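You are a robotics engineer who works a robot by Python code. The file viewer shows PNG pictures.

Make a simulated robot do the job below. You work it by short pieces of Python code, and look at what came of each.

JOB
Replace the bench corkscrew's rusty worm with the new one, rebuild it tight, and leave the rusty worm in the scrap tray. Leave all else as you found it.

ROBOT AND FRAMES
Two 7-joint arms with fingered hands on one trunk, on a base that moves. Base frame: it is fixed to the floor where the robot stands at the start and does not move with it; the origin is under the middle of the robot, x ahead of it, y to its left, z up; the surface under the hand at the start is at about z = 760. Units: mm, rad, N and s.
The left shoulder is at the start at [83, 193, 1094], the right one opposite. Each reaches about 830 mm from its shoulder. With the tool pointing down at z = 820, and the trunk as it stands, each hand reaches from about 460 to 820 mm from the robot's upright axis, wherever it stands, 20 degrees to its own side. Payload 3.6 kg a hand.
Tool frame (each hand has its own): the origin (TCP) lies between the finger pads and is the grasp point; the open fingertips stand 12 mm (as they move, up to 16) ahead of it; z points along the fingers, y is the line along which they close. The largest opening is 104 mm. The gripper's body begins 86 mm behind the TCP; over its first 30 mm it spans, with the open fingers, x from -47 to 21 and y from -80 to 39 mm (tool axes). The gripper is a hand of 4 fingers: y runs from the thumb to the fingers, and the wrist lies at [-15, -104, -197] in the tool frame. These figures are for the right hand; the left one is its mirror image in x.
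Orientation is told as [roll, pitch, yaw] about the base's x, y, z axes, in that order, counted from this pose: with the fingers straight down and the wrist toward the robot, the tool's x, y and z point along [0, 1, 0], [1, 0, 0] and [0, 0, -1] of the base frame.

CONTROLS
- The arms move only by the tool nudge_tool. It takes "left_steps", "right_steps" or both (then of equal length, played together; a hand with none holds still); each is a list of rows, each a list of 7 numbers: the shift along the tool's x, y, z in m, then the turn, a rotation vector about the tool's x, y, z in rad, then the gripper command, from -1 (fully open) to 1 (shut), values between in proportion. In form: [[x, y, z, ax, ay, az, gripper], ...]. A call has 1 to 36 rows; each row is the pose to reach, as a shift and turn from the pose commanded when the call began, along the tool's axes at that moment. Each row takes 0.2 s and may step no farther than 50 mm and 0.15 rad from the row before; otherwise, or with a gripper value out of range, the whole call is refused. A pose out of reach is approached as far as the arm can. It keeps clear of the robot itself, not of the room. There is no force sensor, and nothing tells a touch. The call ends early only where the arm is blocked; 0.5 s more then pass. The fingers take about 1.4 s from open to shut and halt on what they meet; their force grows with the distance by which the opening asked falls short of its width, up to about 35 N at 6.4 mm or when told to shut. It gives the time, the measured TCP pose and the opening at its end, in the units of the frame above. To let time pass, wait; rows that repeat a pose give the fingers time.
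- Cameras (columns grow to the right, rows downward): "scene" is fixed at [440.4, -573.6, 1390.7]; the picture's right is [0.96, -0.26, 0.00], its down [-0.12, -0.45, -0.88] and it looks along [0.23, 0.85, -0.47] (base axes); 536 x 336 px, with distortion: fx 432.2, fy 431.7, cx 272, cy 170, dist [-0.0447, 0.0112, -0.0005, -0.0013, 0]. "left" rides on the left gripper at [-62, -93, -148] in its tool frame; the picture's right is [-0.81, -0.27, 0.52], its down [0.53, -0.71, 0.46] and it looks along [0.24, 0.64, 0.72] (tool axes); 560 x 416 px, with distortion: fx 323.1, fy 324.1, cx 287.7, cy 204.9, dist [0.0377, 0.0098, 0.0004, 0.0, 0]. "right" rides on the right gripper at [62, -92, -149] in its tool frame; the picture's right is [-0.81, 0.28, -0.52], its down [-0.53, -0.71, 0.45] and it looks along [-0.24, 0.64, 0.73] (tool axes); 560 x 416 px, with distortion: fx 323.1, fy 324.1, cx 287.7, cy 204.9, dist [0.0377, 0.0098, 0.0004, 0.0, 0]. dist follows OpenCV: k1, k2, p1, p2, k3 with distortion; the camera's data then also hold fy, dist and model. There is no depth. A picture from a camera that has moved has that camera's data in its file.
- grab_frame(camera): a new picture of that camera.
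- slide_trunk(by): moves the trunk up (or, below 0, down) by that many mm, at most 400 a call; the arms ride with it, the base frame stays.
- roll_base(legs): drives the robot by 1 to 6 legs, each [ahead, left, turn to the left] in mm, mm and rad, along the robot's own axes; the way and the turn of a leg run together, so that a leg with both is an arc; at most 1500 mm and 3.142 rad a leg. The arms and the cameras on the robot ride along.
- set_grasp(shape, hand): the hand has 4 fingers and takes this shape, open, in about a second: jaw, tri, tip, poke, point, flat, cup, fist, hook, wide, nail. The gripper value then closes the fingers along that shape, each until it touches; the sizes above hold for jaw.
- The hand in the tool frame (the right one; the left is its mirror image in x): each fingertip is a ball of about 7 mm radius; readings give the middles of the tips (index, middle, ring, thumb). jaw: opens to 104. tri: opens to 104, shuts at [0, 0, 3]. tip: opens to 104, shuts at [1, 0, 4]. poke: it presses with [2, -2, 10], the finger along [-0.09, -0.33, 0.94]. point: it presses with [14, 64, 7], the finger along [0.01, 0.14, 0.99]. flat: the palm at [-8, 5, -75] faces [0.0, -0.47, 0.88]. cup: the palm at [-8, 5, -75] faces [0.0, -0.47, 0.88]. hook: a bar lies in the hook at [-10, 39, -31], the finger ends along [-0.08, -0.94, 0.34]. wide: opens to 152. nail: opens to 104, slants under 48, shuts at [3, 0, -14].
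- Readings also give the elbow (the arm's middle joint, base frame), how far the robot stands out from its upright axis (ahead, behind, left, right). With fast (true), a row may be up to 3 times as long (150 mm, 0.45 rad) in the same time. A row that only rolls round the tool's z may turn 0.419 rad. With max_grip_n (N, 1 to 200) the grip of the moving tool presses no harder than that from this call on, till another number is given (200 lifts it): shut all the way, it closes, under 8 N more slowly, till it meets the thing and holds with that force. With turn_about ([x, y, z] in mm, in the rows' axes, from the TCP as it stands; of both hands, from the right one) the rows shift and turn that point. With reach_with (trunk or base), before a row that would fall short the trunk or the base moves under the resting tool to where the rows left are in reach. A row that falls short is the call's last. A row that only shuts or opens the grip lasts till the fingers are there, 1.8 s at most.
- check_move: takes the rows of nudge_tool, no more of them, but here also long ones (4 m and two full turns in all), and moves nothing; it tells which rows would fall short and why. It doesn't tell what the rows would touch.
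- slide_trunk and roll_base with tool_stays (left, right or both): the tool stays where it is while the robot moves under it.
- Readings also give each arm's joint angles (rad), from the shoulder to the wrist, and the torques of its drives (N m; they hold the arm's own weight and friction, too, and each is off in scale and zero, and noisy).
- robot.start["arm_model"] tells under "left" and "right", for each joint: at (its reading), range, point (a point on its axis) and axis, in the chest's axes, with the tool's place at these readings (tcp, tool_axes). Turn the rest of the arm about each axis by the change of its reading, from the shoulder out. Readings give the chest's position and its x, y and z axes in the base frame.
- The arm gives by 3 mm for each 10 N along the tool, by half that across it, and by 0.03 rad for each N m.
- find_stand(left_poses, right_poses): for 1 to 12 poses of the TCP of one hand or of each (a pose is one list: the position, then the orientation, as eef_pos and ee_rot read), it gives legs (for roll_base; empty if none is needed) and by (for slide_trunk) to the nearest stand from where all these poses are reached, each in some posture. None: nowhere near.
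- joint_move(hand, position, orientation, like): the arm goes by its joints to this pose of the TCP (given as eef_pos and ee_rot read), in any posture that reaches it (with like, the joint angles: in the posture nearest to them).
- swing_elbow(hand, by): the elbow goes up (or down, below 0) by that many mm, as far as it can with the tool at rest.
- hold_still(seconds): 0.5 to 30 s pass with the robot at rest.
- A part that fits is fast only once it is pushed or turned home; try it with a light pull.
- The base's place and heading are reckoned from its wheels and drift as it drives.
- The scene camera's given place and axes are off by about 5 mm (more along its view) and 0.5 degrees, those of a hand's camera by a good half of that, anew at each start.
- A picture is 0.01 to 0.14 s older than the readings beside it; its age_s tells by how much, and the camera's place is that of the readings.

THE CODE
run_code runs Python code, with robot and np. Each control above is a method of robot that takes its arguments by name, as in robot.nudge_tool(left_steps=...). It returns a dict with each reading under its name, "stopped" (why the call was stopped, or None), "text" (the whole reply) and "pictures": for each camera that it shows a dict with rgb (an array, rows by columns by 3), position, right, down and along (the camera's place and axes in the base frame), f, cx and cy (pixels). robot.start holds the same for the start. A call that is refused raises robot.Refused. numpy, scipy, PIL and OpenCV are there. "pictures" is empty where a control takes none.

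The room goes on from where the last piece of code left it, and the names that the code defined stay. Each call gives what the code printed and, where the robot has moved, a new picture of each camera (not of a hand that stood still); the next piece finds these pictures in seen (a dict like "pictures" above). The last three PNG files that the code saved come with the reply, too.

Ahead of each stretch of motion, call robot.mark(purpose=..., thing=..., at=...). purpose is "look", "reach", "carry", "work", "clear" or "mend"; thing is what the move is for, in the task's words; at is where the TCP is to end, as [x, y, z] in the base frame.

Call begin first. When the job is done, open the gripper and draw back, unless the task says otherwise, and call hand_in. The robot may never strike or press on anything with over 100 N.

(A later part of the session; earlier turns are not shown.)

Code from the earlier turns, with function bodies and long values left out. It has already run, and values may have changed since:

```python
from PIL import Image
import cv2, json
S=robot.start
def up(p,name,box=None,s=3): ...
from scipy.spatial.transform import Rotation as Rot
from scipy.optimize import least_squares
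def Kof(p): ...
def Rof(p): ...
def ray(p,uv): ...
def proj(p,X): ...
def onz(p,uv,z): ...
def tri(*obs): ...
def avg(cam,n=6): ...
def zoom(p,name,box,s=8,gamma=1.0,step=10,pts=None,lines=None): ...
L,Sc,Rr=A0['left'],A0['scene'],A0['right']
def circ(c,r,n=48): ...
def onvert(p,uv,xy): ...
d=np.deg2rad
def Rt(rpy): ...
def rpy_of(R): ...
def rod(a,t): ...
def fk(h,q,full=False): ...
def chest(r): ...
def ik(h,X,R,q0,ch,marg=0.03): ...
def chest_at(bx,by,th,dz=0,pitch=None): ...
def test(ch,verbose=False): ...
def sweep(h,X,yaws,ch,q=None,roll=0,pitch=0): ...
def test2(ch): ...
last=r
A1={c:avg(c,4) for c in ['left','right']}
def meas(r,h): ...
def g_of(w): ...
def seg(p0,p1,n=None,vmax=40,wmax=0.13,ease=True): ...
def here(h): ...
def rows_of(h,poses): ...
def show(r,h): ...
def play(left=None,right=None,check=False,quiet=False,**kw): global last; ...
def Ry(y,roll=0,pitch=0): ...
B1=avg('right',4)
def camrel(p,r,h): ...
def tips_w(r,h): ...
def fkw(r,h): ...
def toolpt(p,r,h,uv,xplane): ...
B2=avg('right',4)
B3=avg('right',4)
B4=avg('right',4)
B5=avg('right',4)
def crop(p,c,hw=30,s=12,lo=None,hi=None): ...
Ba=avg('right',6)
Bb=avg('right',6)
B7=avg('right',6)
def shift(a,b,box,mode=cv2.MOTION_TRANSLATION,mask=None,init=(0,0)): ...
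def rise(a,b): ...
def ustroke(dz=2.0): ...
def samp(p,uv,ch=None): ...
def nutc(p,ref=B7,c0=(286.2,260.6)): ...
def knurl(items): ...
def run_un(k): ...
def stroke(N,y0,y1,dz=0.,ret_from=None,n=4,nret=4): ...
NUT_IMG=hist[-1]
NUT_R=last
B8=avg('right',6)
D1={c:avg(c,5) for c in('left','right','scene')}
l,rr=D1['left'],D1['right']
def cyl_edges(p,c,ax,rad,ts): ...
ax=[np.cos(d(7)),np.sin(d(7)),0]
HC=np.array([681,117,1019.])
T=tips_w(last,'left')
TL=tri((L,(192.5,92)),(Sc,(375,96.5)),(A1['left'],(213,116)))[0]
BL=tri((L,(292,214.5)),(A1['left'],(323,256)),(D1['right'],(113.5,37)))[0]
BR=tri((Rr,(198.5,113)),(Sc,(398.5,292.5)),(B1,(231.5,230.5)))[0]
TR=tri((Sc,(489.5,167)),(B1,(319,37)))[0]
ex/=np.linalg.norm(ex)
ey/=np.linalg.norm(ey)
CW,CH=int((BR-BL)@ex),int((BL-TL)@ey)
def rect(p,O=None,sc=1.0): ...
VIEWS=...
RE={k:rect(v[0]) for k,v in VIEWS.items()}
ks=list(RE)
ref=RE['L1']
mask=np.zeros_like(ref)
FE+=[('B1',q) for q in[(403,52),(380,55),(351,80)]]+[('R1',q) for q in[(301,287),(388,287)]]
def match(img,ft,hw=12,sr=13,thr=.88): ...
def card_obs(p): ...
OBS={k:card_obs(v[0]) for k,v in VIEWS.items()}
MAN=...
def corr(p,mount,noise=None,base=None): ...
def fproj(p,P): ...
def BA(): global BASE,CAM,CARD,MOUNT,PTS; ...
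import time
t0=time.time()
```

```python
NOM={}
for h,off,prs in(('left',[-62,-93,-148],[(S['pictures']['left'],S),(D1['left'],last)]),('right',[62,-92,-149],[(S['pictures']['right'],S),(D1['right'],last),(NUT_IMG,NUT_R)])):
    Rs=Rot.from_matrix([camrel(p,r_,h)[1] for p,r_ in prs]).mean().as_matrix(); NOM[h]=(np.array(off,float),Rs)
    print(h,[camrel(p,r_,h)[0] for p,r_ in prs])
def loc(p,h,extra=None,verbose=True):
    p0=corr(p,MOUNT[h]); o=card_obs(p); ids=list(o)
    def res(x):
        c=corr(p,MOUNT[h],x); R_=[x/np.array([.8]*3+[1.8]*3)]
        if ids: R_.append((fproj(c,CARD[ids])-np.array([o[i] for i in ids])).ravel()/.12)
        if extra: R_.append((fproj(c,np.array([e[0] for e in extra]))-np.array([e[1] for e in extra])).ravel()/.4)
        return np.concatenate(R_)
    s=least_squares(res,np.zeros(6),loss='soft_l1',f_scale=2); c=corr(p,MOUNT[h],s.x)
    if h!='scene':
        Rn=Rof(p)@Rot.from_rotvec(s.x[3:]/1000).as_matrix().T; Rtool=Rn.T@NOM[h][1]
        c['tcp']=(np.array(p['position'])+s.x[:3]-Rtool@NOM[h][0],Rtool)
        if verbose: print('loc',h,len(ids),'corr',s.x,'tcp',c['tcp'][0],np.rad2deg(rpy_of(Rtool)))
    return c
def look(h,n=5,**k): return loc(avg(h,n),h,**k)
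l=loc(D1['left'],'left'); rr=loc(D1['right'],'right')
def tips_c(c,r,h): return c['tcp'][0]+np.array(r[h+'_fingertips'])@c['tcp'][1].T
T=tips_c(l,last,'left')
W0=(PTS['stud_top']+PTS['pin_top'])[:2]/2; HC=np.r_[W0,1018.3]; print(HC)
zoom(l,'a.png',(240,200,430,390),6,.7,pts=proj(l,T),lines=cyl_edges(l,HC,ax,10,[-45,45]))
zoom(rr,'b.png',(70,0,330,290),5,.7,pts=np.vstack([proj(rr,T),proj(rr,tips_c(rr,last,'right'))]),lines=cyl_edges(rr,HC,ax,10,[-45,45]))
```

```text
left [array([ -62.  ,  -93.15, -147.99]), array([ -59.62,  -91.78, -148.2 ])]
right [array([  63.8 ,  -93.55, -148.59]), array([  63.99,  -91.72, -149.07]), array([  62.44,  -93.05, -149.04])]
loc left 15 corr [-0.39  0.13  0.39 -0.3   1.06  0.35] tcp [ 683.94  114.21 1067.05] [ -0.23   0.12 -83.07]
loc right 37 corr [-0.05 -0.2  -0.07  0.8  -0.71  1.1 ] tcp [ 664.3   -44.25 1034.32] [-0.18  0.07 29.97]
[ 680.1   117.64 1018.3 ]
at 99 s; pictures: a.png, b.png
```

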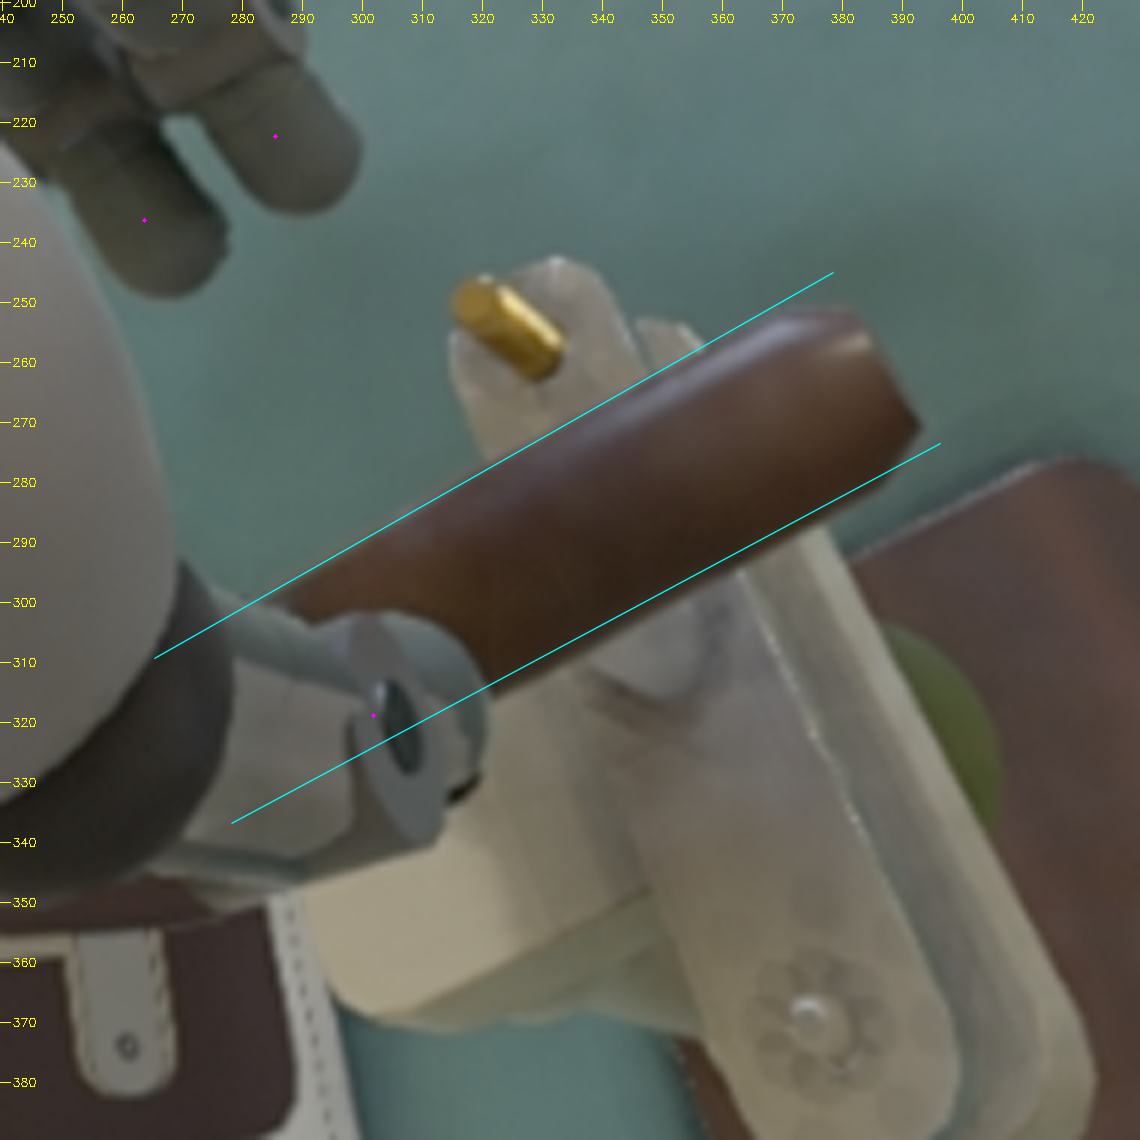

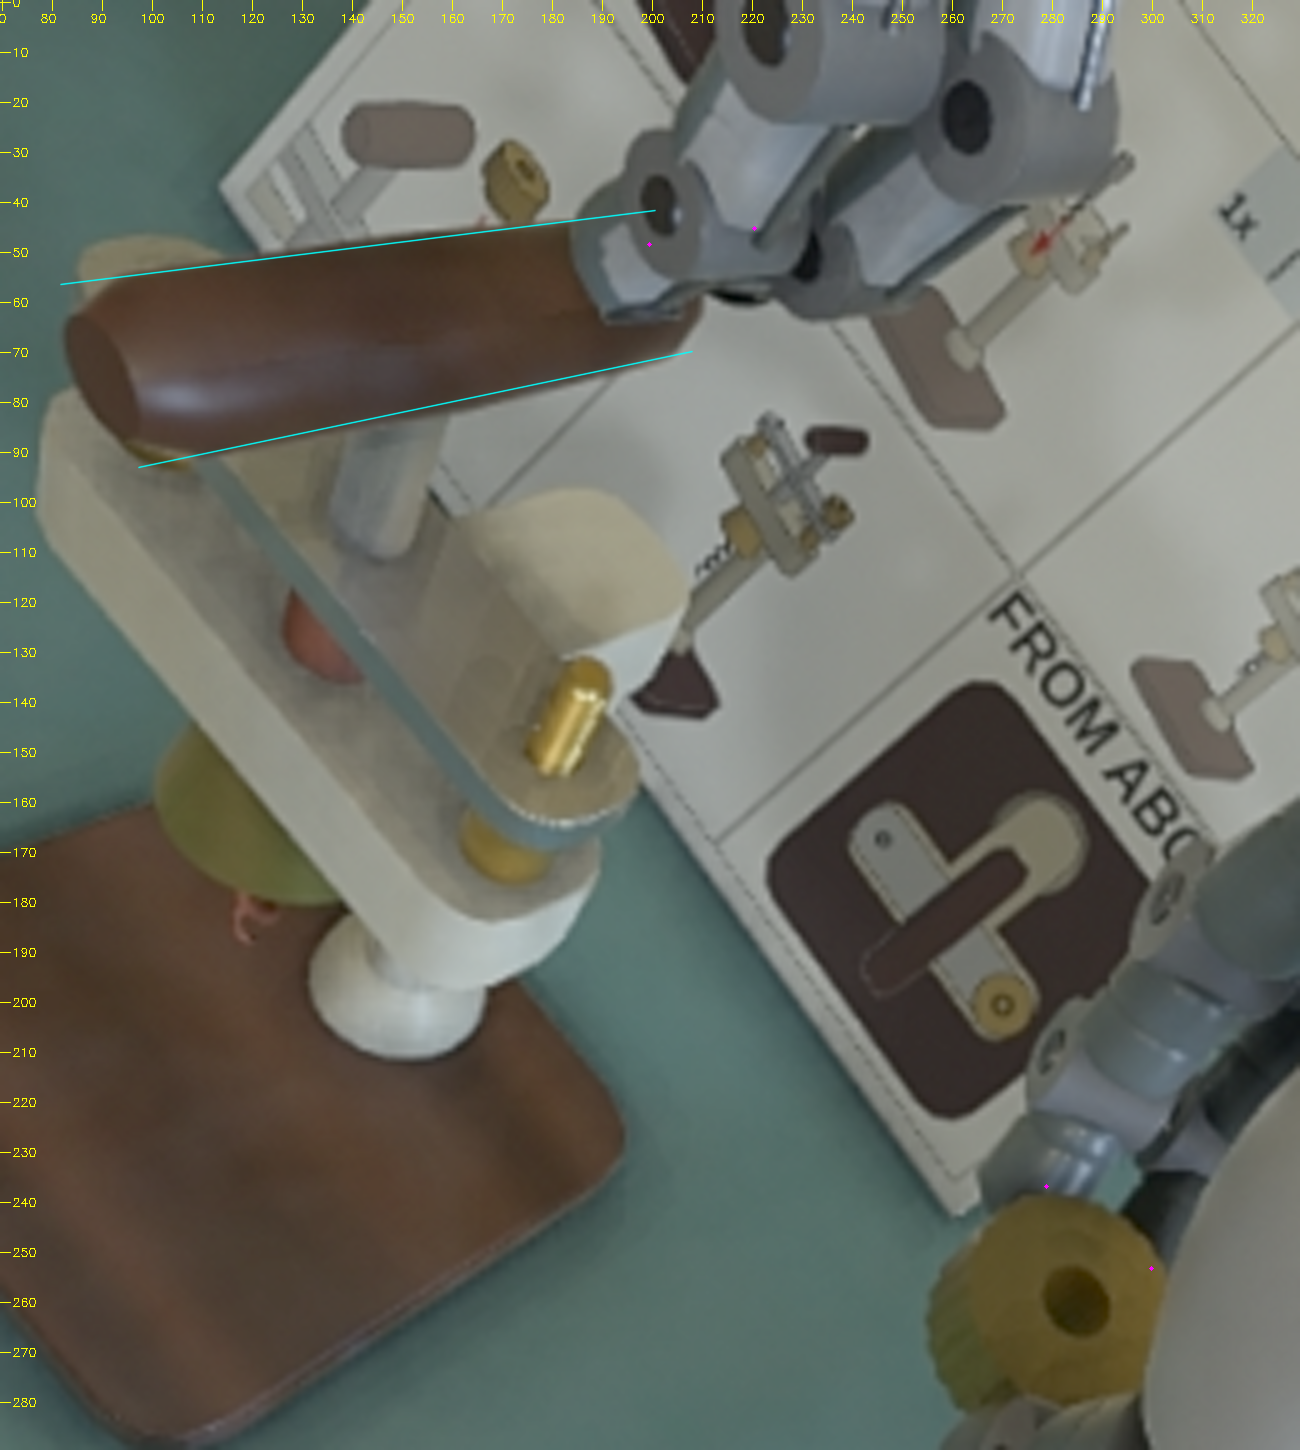

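```python
r=play(left=seg(here('left'),([679,119,1022.5],Ry(-83),g_of(34)),n=4))
print(fkw(r,'left'))
l=look('left'); rr=look('right'); T=tips_c(l,r,'left'); print(T)
zoom(l,'a.png',(220,180,430,400),6,.7,pts=proj(l,T),lines=cyl_edges(l,HC,ax,10.7,[-45,45]))
zoom(rr,'b.png',(70,0,260,190),6,.7,pts=proj(rr,T),lines=cyl_edges(rr,HC,ax,10.7,[-45,45]))
```

```text
left t 100.2 pos [ 680.2  116.7 1023.7] rpy deg [ -0.11   0.11 -82.91] w 33.4 | err [ 1.2 -2.3  1.2] [0.1  0.13 0.09]
   q [1.927, 0.503, -0.744, 1.421, 1.623, -1.71, -0.567] tq [13.32, -1.23, 4.11, 1.51, 0.43, 0.93, 0.15] tips [[-8.6, 23.8, 4.1], [8.2, 23.9, 4.2], [25.6, -6.1, -56.1], [0.3, -24.0, 3.7]] elbow [489.7, 354.5, 1053.8]
(array([ 680.16,  115.81, 1022.86]), array([ -0.08,   0.14, -82.96]))
loc left 14 corr [ 0.03 -0.1  -0.12 -1.64  1.32  0.48] tcp [ 681.61  116.64 1023.44] [ -0.09   0.02 -83.03]
loc right 35 corr [ 0.05  0.14 -0.01  0.2  -0.53  1.15] tcp [ 664.37  -44.07 1034.36] [-0.18  0.09 29.96]
[[ 675.95   91.97 1019.34]
 [ 692.64   93.91 1019.21]
 [ 706.37  125.79 1079.5 ]
 [ 678.99  140.5  1019.75]]
at 100 s; pictures: scene, left, a.png, b.png
```

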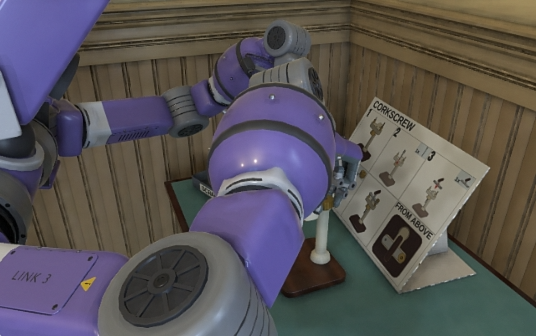

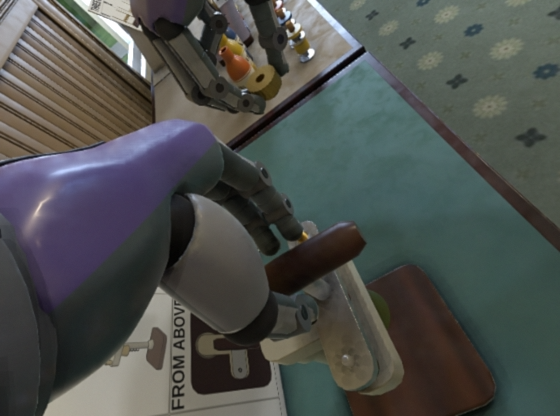

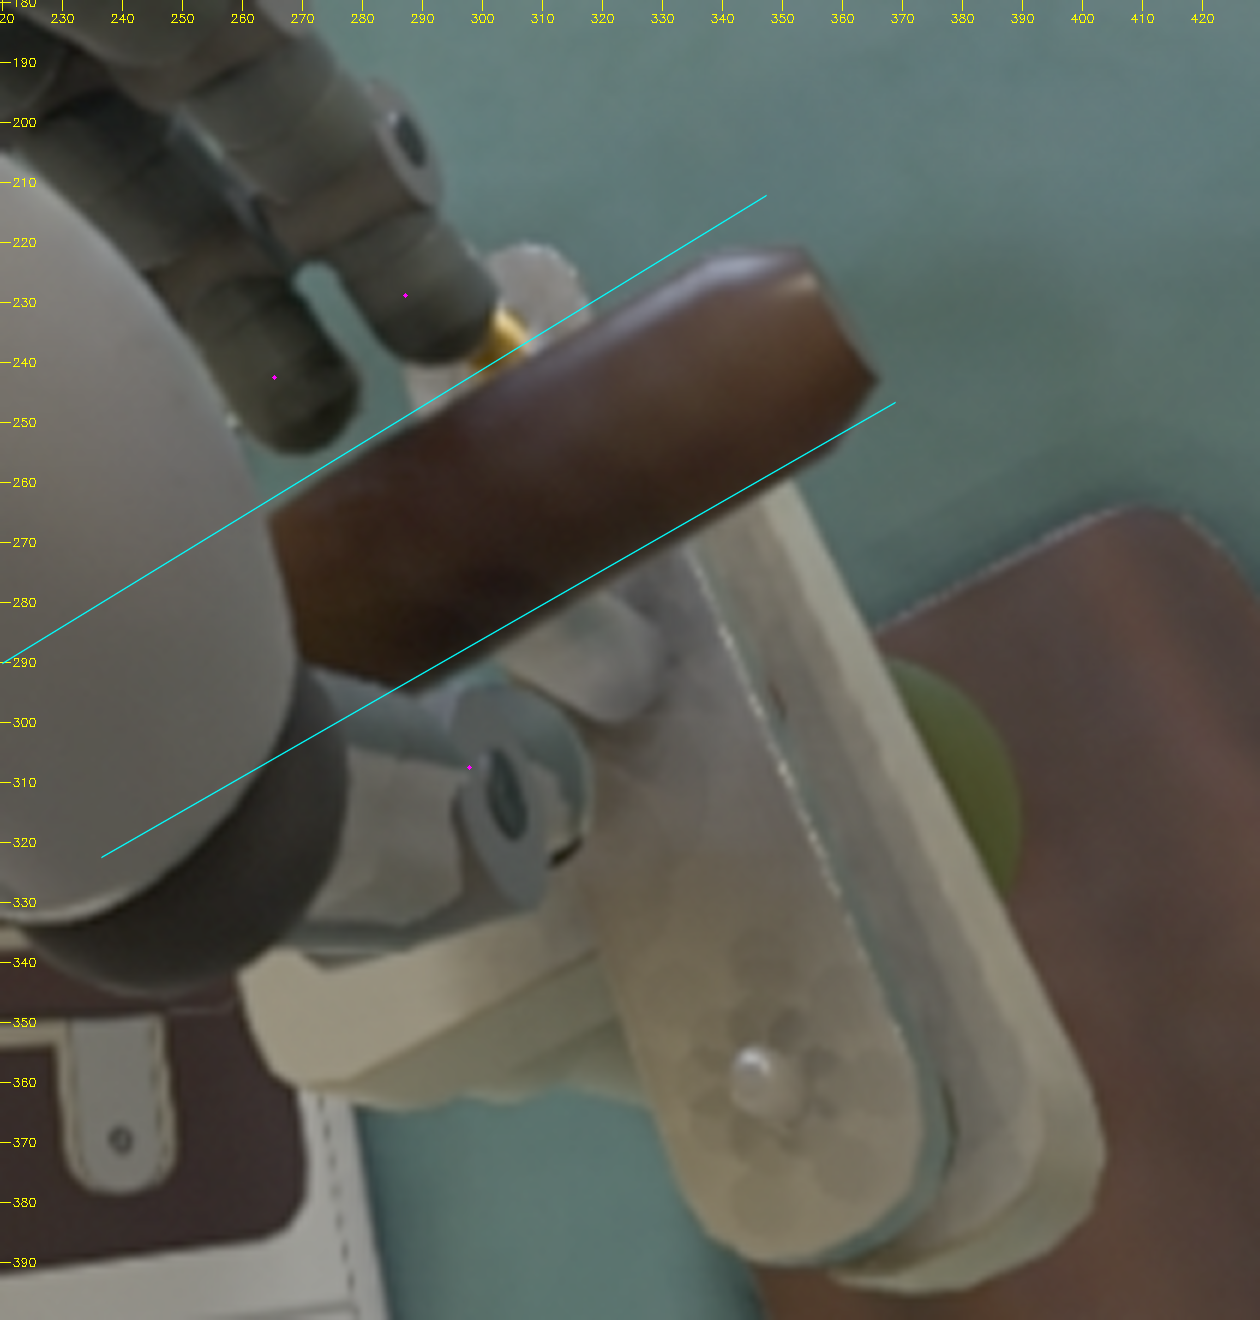

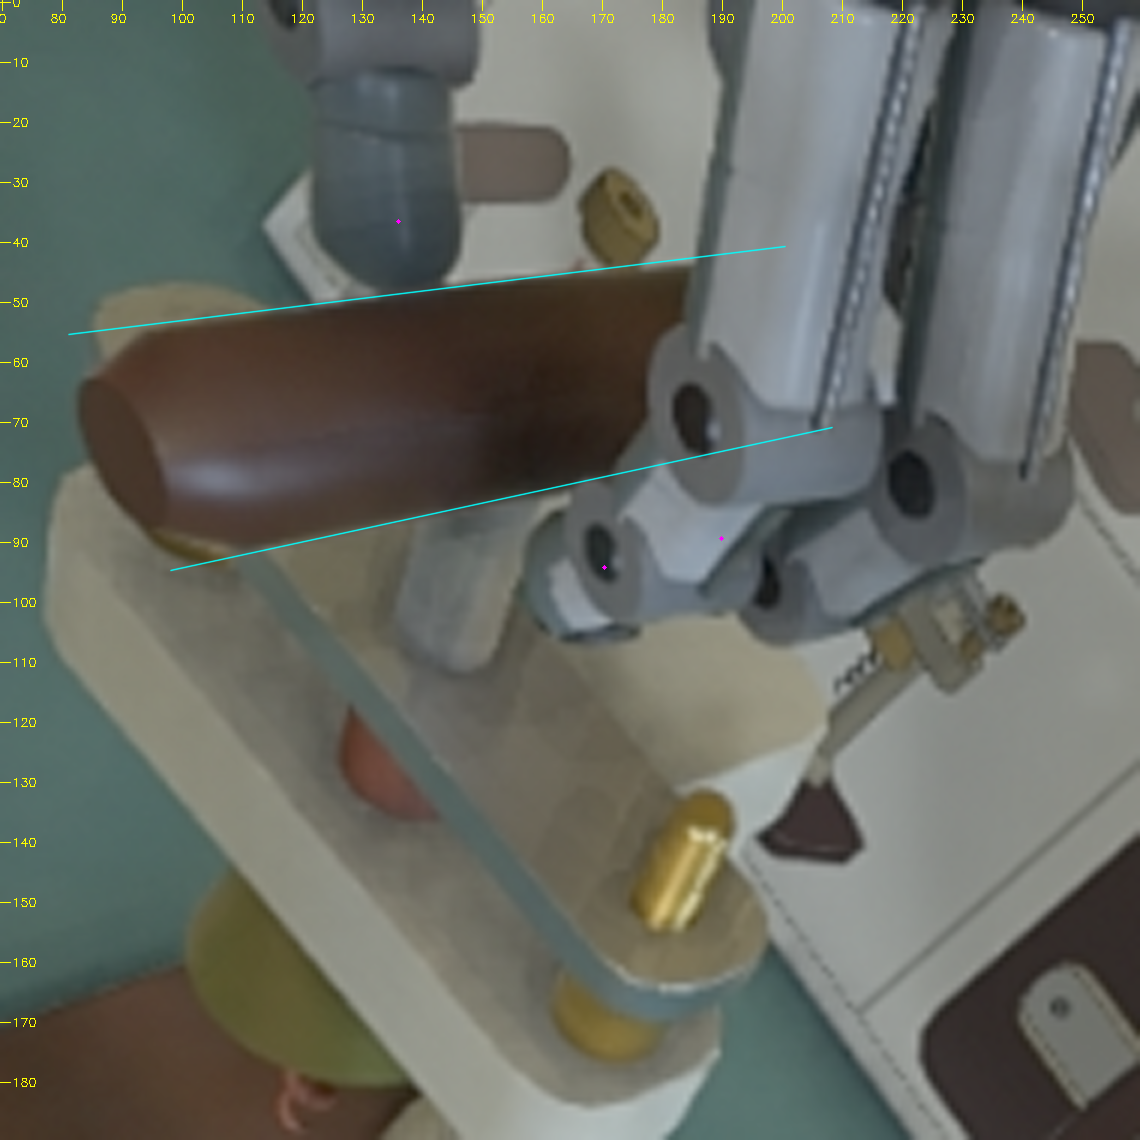

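```python
G=np.array([678.2,119.7,1020.7])
r=play(left=[(G,Ry(-83),g_of(30)),(G,Ry(-83),1.)],max_grip_n=15)
E0={h:look(h) for h in('left','right')}; BAR0=(here('left'),r)
robot.mark(purpose='carry',thing="corkscrew's handle bar",at=[725,320,808])
r=play(left=[(G+[0,0,z],Ry(-83),1.) for z in(2,5,9,14,20,27,33)],max_grip_n=15)
E1={h:look(h) for h in('left','right')}; BAR1=(here('left'),r)
zoom(E0['left'],'a.png',(220,180,430,400),5,.7)
zoom(E1['left'],'b.png',(240,196,450,416),5,.7)
zoom(E1['right'],'c.png',(70,0,260,190),6,.7)
```

```text
left t 101.5 pos [ 678.6  117.4 1020.4] rpy deg [ -0.11   0.11 -82.91] w 20.5 | err [ 0.4 -2.3 -0.3] [0.1  0.13 0.09]
   q [1.92, 0.504, -0.744, 1.428, 1.621, -1.707, -0.565] tq [14.03, 0.28, 4.43, 1.92, 0.7, 0.85, 0.15] tips [[-8.5, 14.8, 3.5], [9.1, 15.5, 2.9], [24.9, -7.3, -58.8], [0.5, -17.6, 1.6]] elbow [484.9, 355.3, 1051.4]
loc left 14 corr [-0.73  0.01 -0.35  0.69  2.5  -0.63] tcp [ 681.07  116.3  1020.39] [ -0.19   0.1  -82.97]
loc right 36 corr [-0.01  0.04  0.06  0.25 -0.49  1.16] tcp [ 664.47  -44.05 1034.3 ] [-0.18  0.1  29.97]
left t 103.2 pos [ 679.6  116.6 1055.4] rpy deg [ -0.11   0.11 -82.91] w 19.2 | err [ 1.4 -3.1  1.7] [0.1  0.13 0.09]
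   q [1.998, 0.476, -0.73, 1.368, 1.641, -1.759, -0.552] tq [14.3, -1.26, 4.35, 1.8, 0.66, 0.9, 0.21] tips [[-9.5, 13.9, 2.8], [8.5, 14.9, 3.9], [25.3, -5.1, -65.1], [0.9, -17.6, 1.4]] elbow [491.8, 346.6, 1073.5]
loc left 17 corr [-0.37 -0.4  -1.14 -0.71  2.25  0.01] tcp [ 681.43  116.65 1054.9 ] [ -0.17   0.17 -82.99]
loc right 39 corr [ 0.18 -0.19  0.19  0.8  -0.12  1.55] tcp [ 664.52  -44.28 1034.39] [-0.15  0.1  29.98]
at 103 s; pictures: scene, left, a.png, b.png, c.png
```

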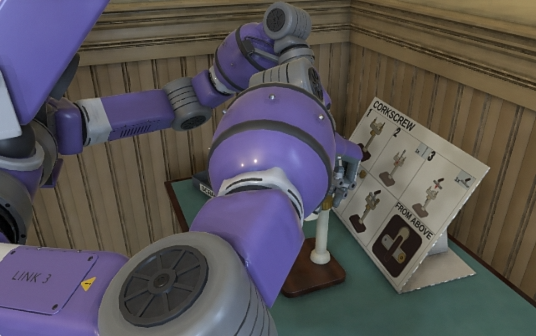

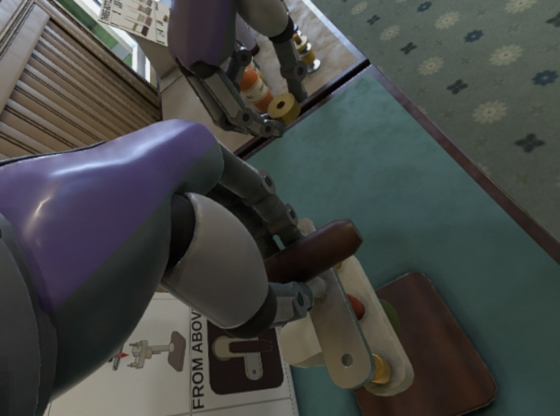

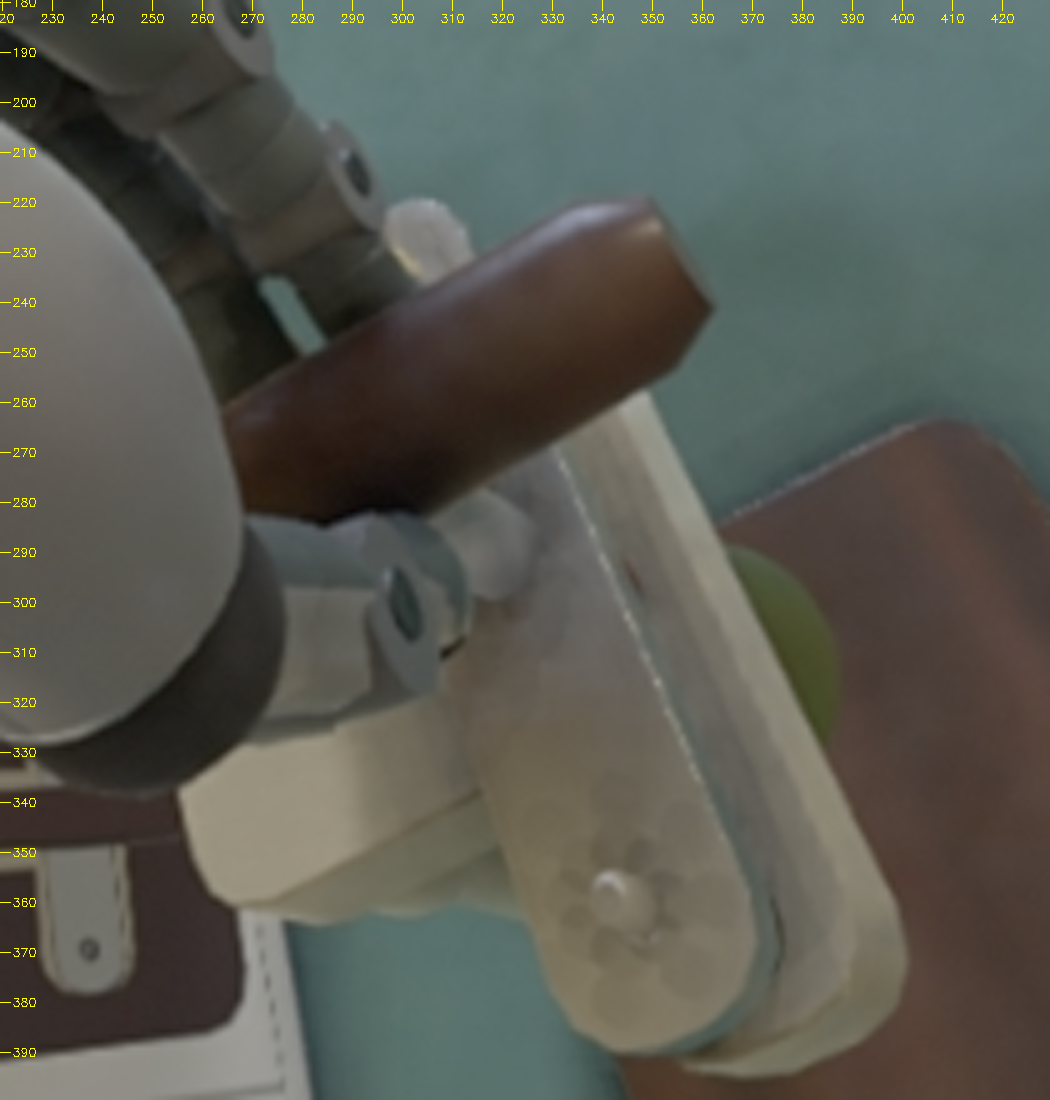

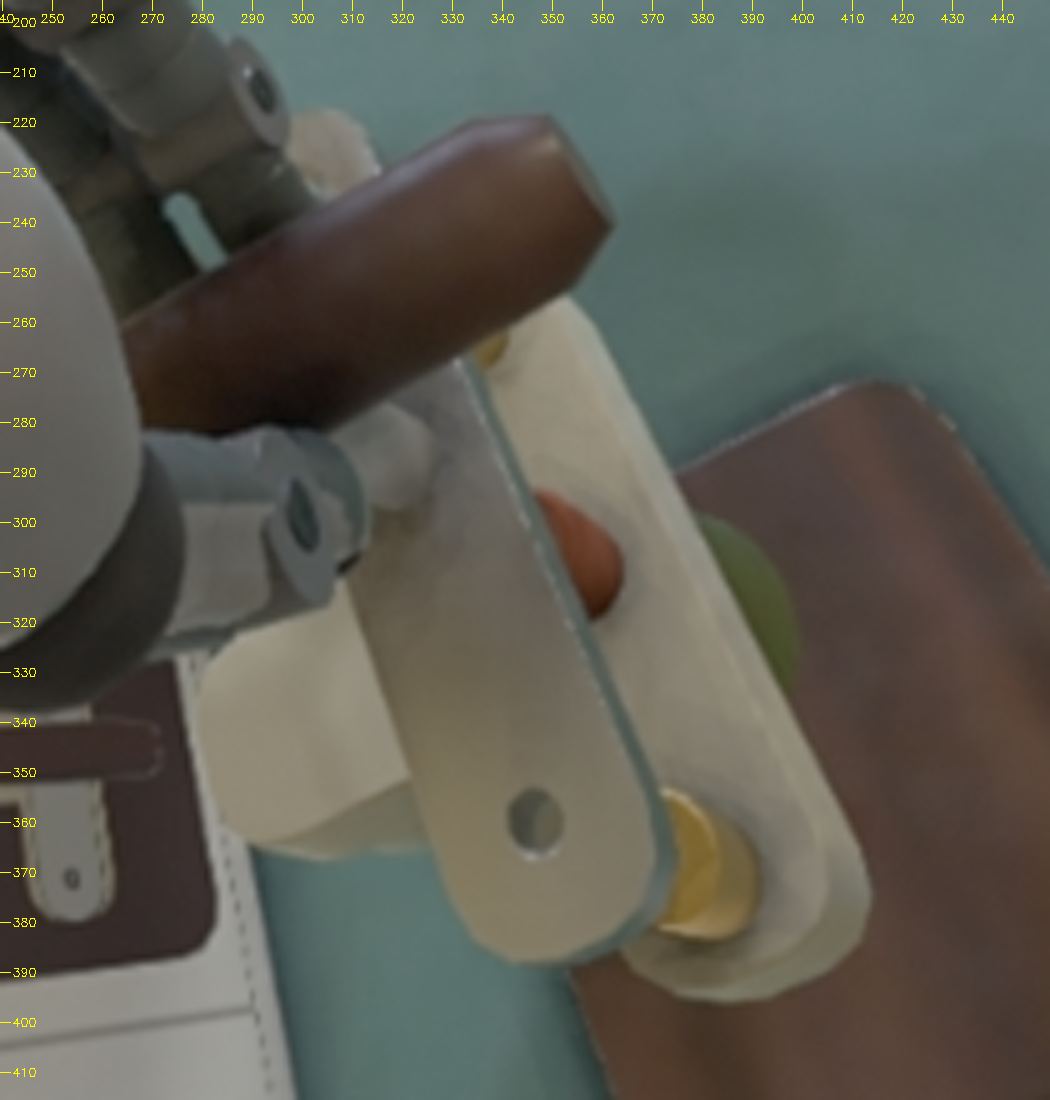

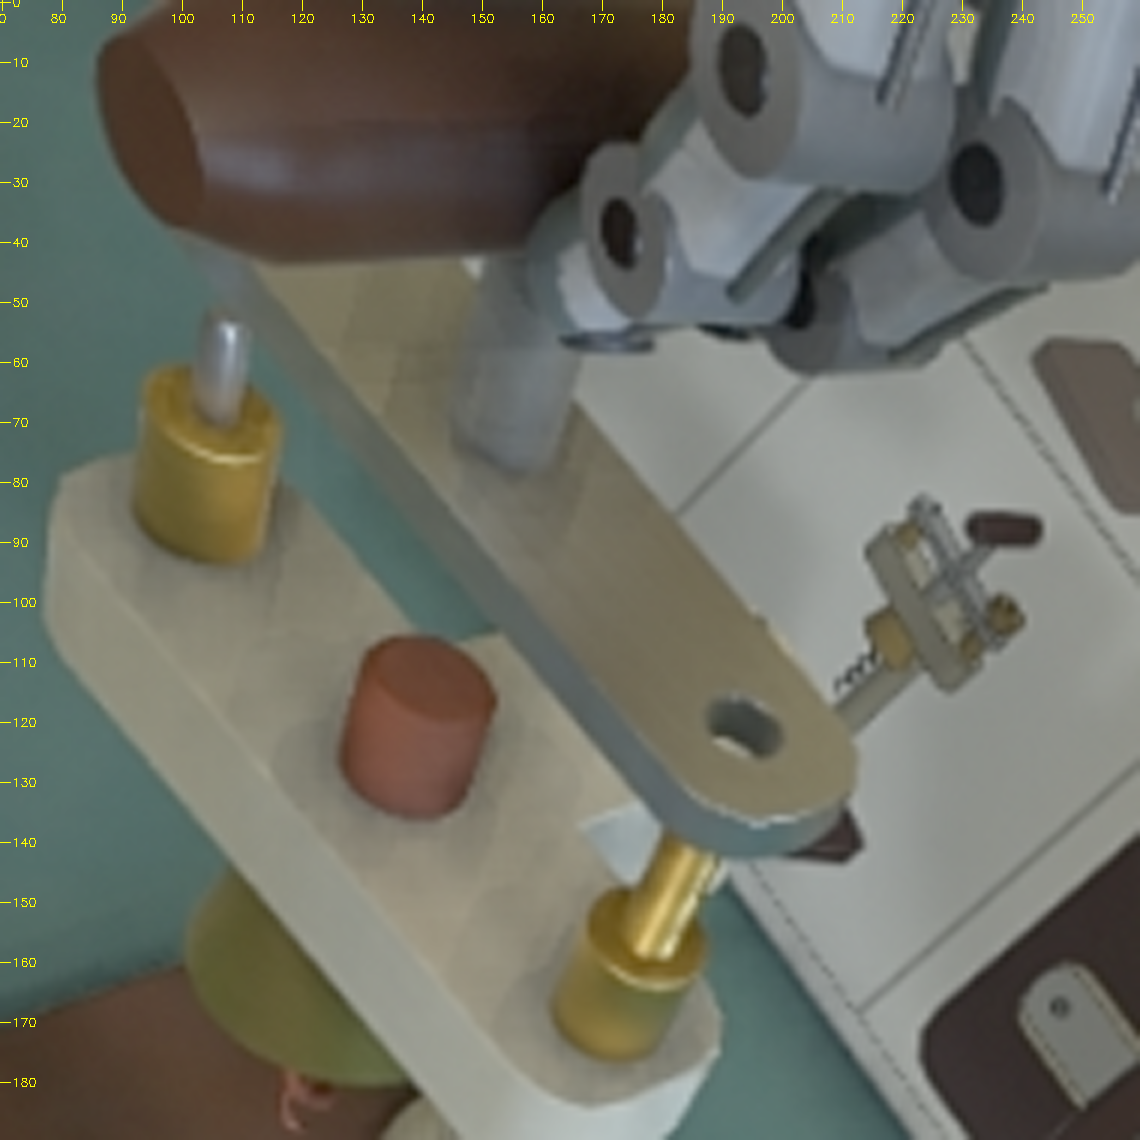

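```python
from scipy.interpolate import PchipInterpolator
def path(wps,v=36,w=0.125,v0=.5,v1=.3):
    Ra=wps[0][1]
    Xs=np.array([p[0] for p in wps],float); gs=np.array([p[2] for p in wps],float)
    rv=np.array([Rot.from_matrix(p[1]@Ra.T).as_rotvec() for p in wps])
    ds=np.maximum(np.linalg.norm(np.diff(Xs,axis=0),axis=1),np.linalg.norm(np.diff(rv,axis=0),axis=1)*v/w)+1e-3
    s=np.r_[0,np.cumsum(ds)]; F=PchipInterpolator(s,np.c_[Xs,rv,gs]); ss=np.linspace(0,s[-1],1500); Y=F(ss)
    c=np.r_[0,np.cumsum(np.maximum(np.linalg.norm(np.diff(Y[:,:3],axis=0),axis=1)/v,np.linalg.norm(np.diff(Y[:,3:6],axis=0),axis=1)/w))]
    sp=np.minimum(1,np.minimum(np.sqrt(v0**2+c*.6),np.sqrt(v1**2+(c[-1]-c)*.4)))
    t=np.r_[0,np.cumsum(np.diff(c)/sp[1:])]; n=max(1,int(np.ceil(t[-1])))
    Y=F(np.interp(np.linspace(0,t[-1],n+1)[1:],t,ss))
    return [(y[:3],Rot.from_rotvec(y[3:6]).as_matrix()@Ra,float(np.clip(y[6],-1,1))) for y in Y]
print('card BL',tri((CAM['L0'],(292,214.5)),(CAM['L1'],(323,256)),(CAM['D1r'],(113.5,37))))
print('card BR',tri((CAM['R0'],(198.5,113)),(CAM['S'],(398.5,292.5)),(CAM['B1'],(231.5,230.5))))
print('stand base',tri((CAM['L0'],(404.7,279.5)),(CAM['L1'],(477,355))))
BARSPOT=np.array([722,322,812.])
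p=path([here('left'),([684,190,1062],Ry(-83),1.),([712,300,1010],Ry(-83),1.),([722,322,900],Ry(-83),1.),(BARSPOT+[0,0,10],Ry(-83),1.)])
print([q[0].round().tolist() for q in p])
play(left=p,check=True)
```

```text
card BL (array([835.97, 410.56, 764.71]), [array([-0.2, -0.2]), array([0.1, 0.1]), array([-0.1,  0.2])])
card BR (array([853.59,  -7.46, 762.27]), [array([0.2, 0.1]), array([-0.2, -0. ]), array([-0.1, -0.2])])
stand base (array([608.9 , 278.72, 764.28]), [array([ 0.2, -0.2]), array([-0.3,  0.2])])
[[679.0, 142.0, 1059.0], [682.0, 173.0, 1062.0], [687.0, 208.0, 1060.0], [694.0, 240.0, 1051.0], [702.0, 270.0, 1037.0], [711.0, 296.0, 1016.0], [716.0, 310.0, 984.0], [720.0, 317.0, 951.0], [722.0, 321.0, 916.0], [722.0, 322.0, 883.0], [722.0, 322.0, 856.0], [722.0, 322.0, 836.0], [722.0, 322.0, 822.0]]
13 rows: every row is in reach
left fingertips at the last pose, as now bent (base frame): [[716.0, 305.0, 819.0], [733.0, 306.0, 818.0], [748.0, 328.0, 887.0], [721.0, 337.0, 820.0]]
at 103 s; pictures: scene
```

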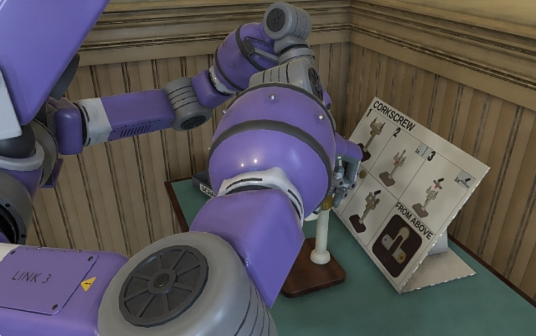

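```python
BARSPOT=np.array([722,322,809.5])
p+= [(BARSPOT+[0,0,z],Ry(-83),1.) for z in(6,2.5,0)]
r=play(left=p,max_grip_n=15)
F0=look('left'); print(fkw(r,'left'))
zoom(F0,'a.png',(240,196,450,416),5,.7)
print([shift(E1['left'],F0,bx) for bx in [(335,350,360,372),(320,225,365,260)]])
```

```text
left t 106.9 pos [724.4 319.5 810.5] rpy deg [ -0.11   0.11 -82.91] w 0.0 | err [ 2.4 -2.5  1. ] [0.1  0.13 0.09]
   q [1.662, 0.703, -0.785, 0.904, 1.639, -1.567, -1.391] tq [13.54, 2.58, 3.41, 2.33, 0.86, 0.26, 0.16] tips [[-9.1, 2.6, 4.1], [10.6, 2.2, 2.4], [25.3, -5.1, -65.1], [0.1, -2.0, 2.5]] elbow [439.9, 404.7, 992.9]
loc left 14 corr [ 0.6   0.2   0.43 -0.89  0.82  0.52] tcp [725.68 318.11 809.4 ] [ -0.08   0.09 -82.96]
(array([725.41, 319.11, 809.82]), array([ -0.03,   0.1 , -83.04]))
[None, (array([ 10.16, -18.05]), 0.456)]
at 107 s; pictures: scene, left, a.png
```

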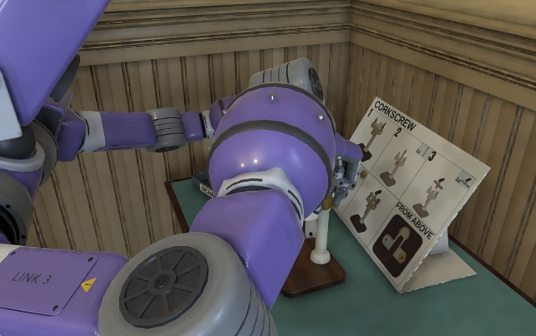

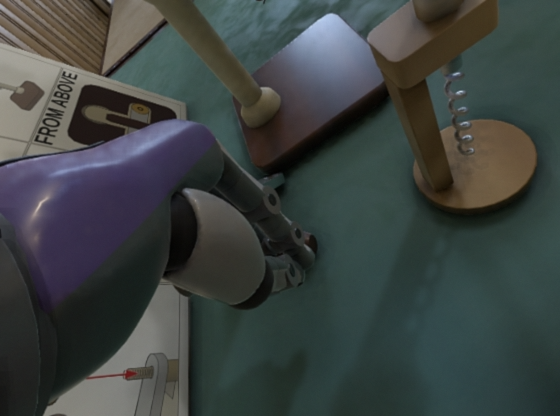

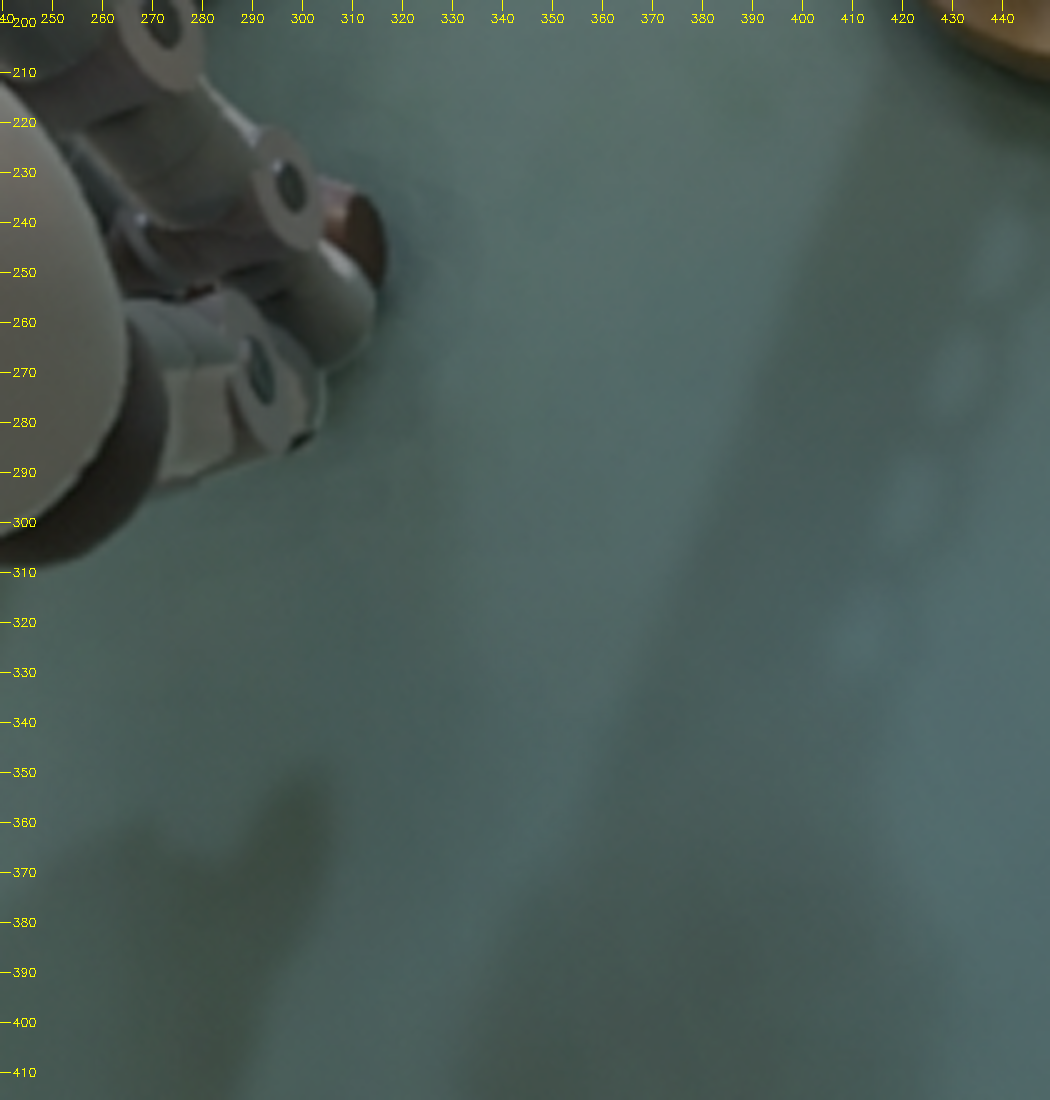

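```python
F0r=look('right')
zoom(F0,'a.png',(130,60,400,330),5,.6,step=20)
zoom(F0r,'b.png',(0,0,280,300),4,.6,step=20)
zoom(F0,'c.png',(350,0,560,230),5,.7,step=20)
print(last['text'])
```

```text
loc right 47 corr [-0.56 -1.33  0.34  0.19 -0.17  5.79] tcp [ 663.82  -44.92 1034.75] [-0.18  0.11 30.23]
time: 106.9
left_eef_pos: [724.4, 319.5, 810.5]
left_ee_rot: [-0.002, 0.002, -1.447]
left_width: 0.0
left_shape: tri
left_fingertips: [[-9.1, 2.6, 4.1], [10.6, 2.2, 2.4], [25.3, -5.1, -65.1], [0.1, -2.0, 2.5]]
left_joint angles: [1.662, 0.703, -0.785, 0.904, 1.639, -1.567, -1.391]
left_joint torques: [13.54, 2.58, 3.41, 2.33, 0.86, 0.26, 0.16]
left_elbow: [439.9, 404.7, 992.9]
right_eef_pos: [665.3, -45.8, 1034.6]
right_ee_rot: [-0.004, 0.001, 0.524]
right_width: 22.0
right_shape: tri
right_fingertips: [[8.9, 17.8, 4.2], [-8.5, 16.1, 4.0], [-24.8, -4.4, -64.6], [0.0, -17.8, 3.1]]
right_joint angles: [2.423, 0.745, -1.47, 1.868, -1.676, 1.264, -2.484]
right_joint torques: [15.43, -1.42, 7.95, -3.9, -0.32, -0.56, 0.05]
right_elbow: [444.2, -353.7, 1162.5]
left joints allow a turn about the tool's z of: [0.349, -3.84]
trunk travel left (down, up): [-325.0, 211.0]
robot x, y, heading: [120.3, 27.0, -0.002]
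stands out: [649.0, 280.0, 482.0, 448.0]
chest position: [190.1, 28.5, 1103.1]
chest axes: [[0.8381, -0.0009, -0.5455], [0.0011, 1.0, 0.0], [0.5455, -0.0006, 0.8381]]
at 107 s; pictures: a.png, b.png, c.png
```

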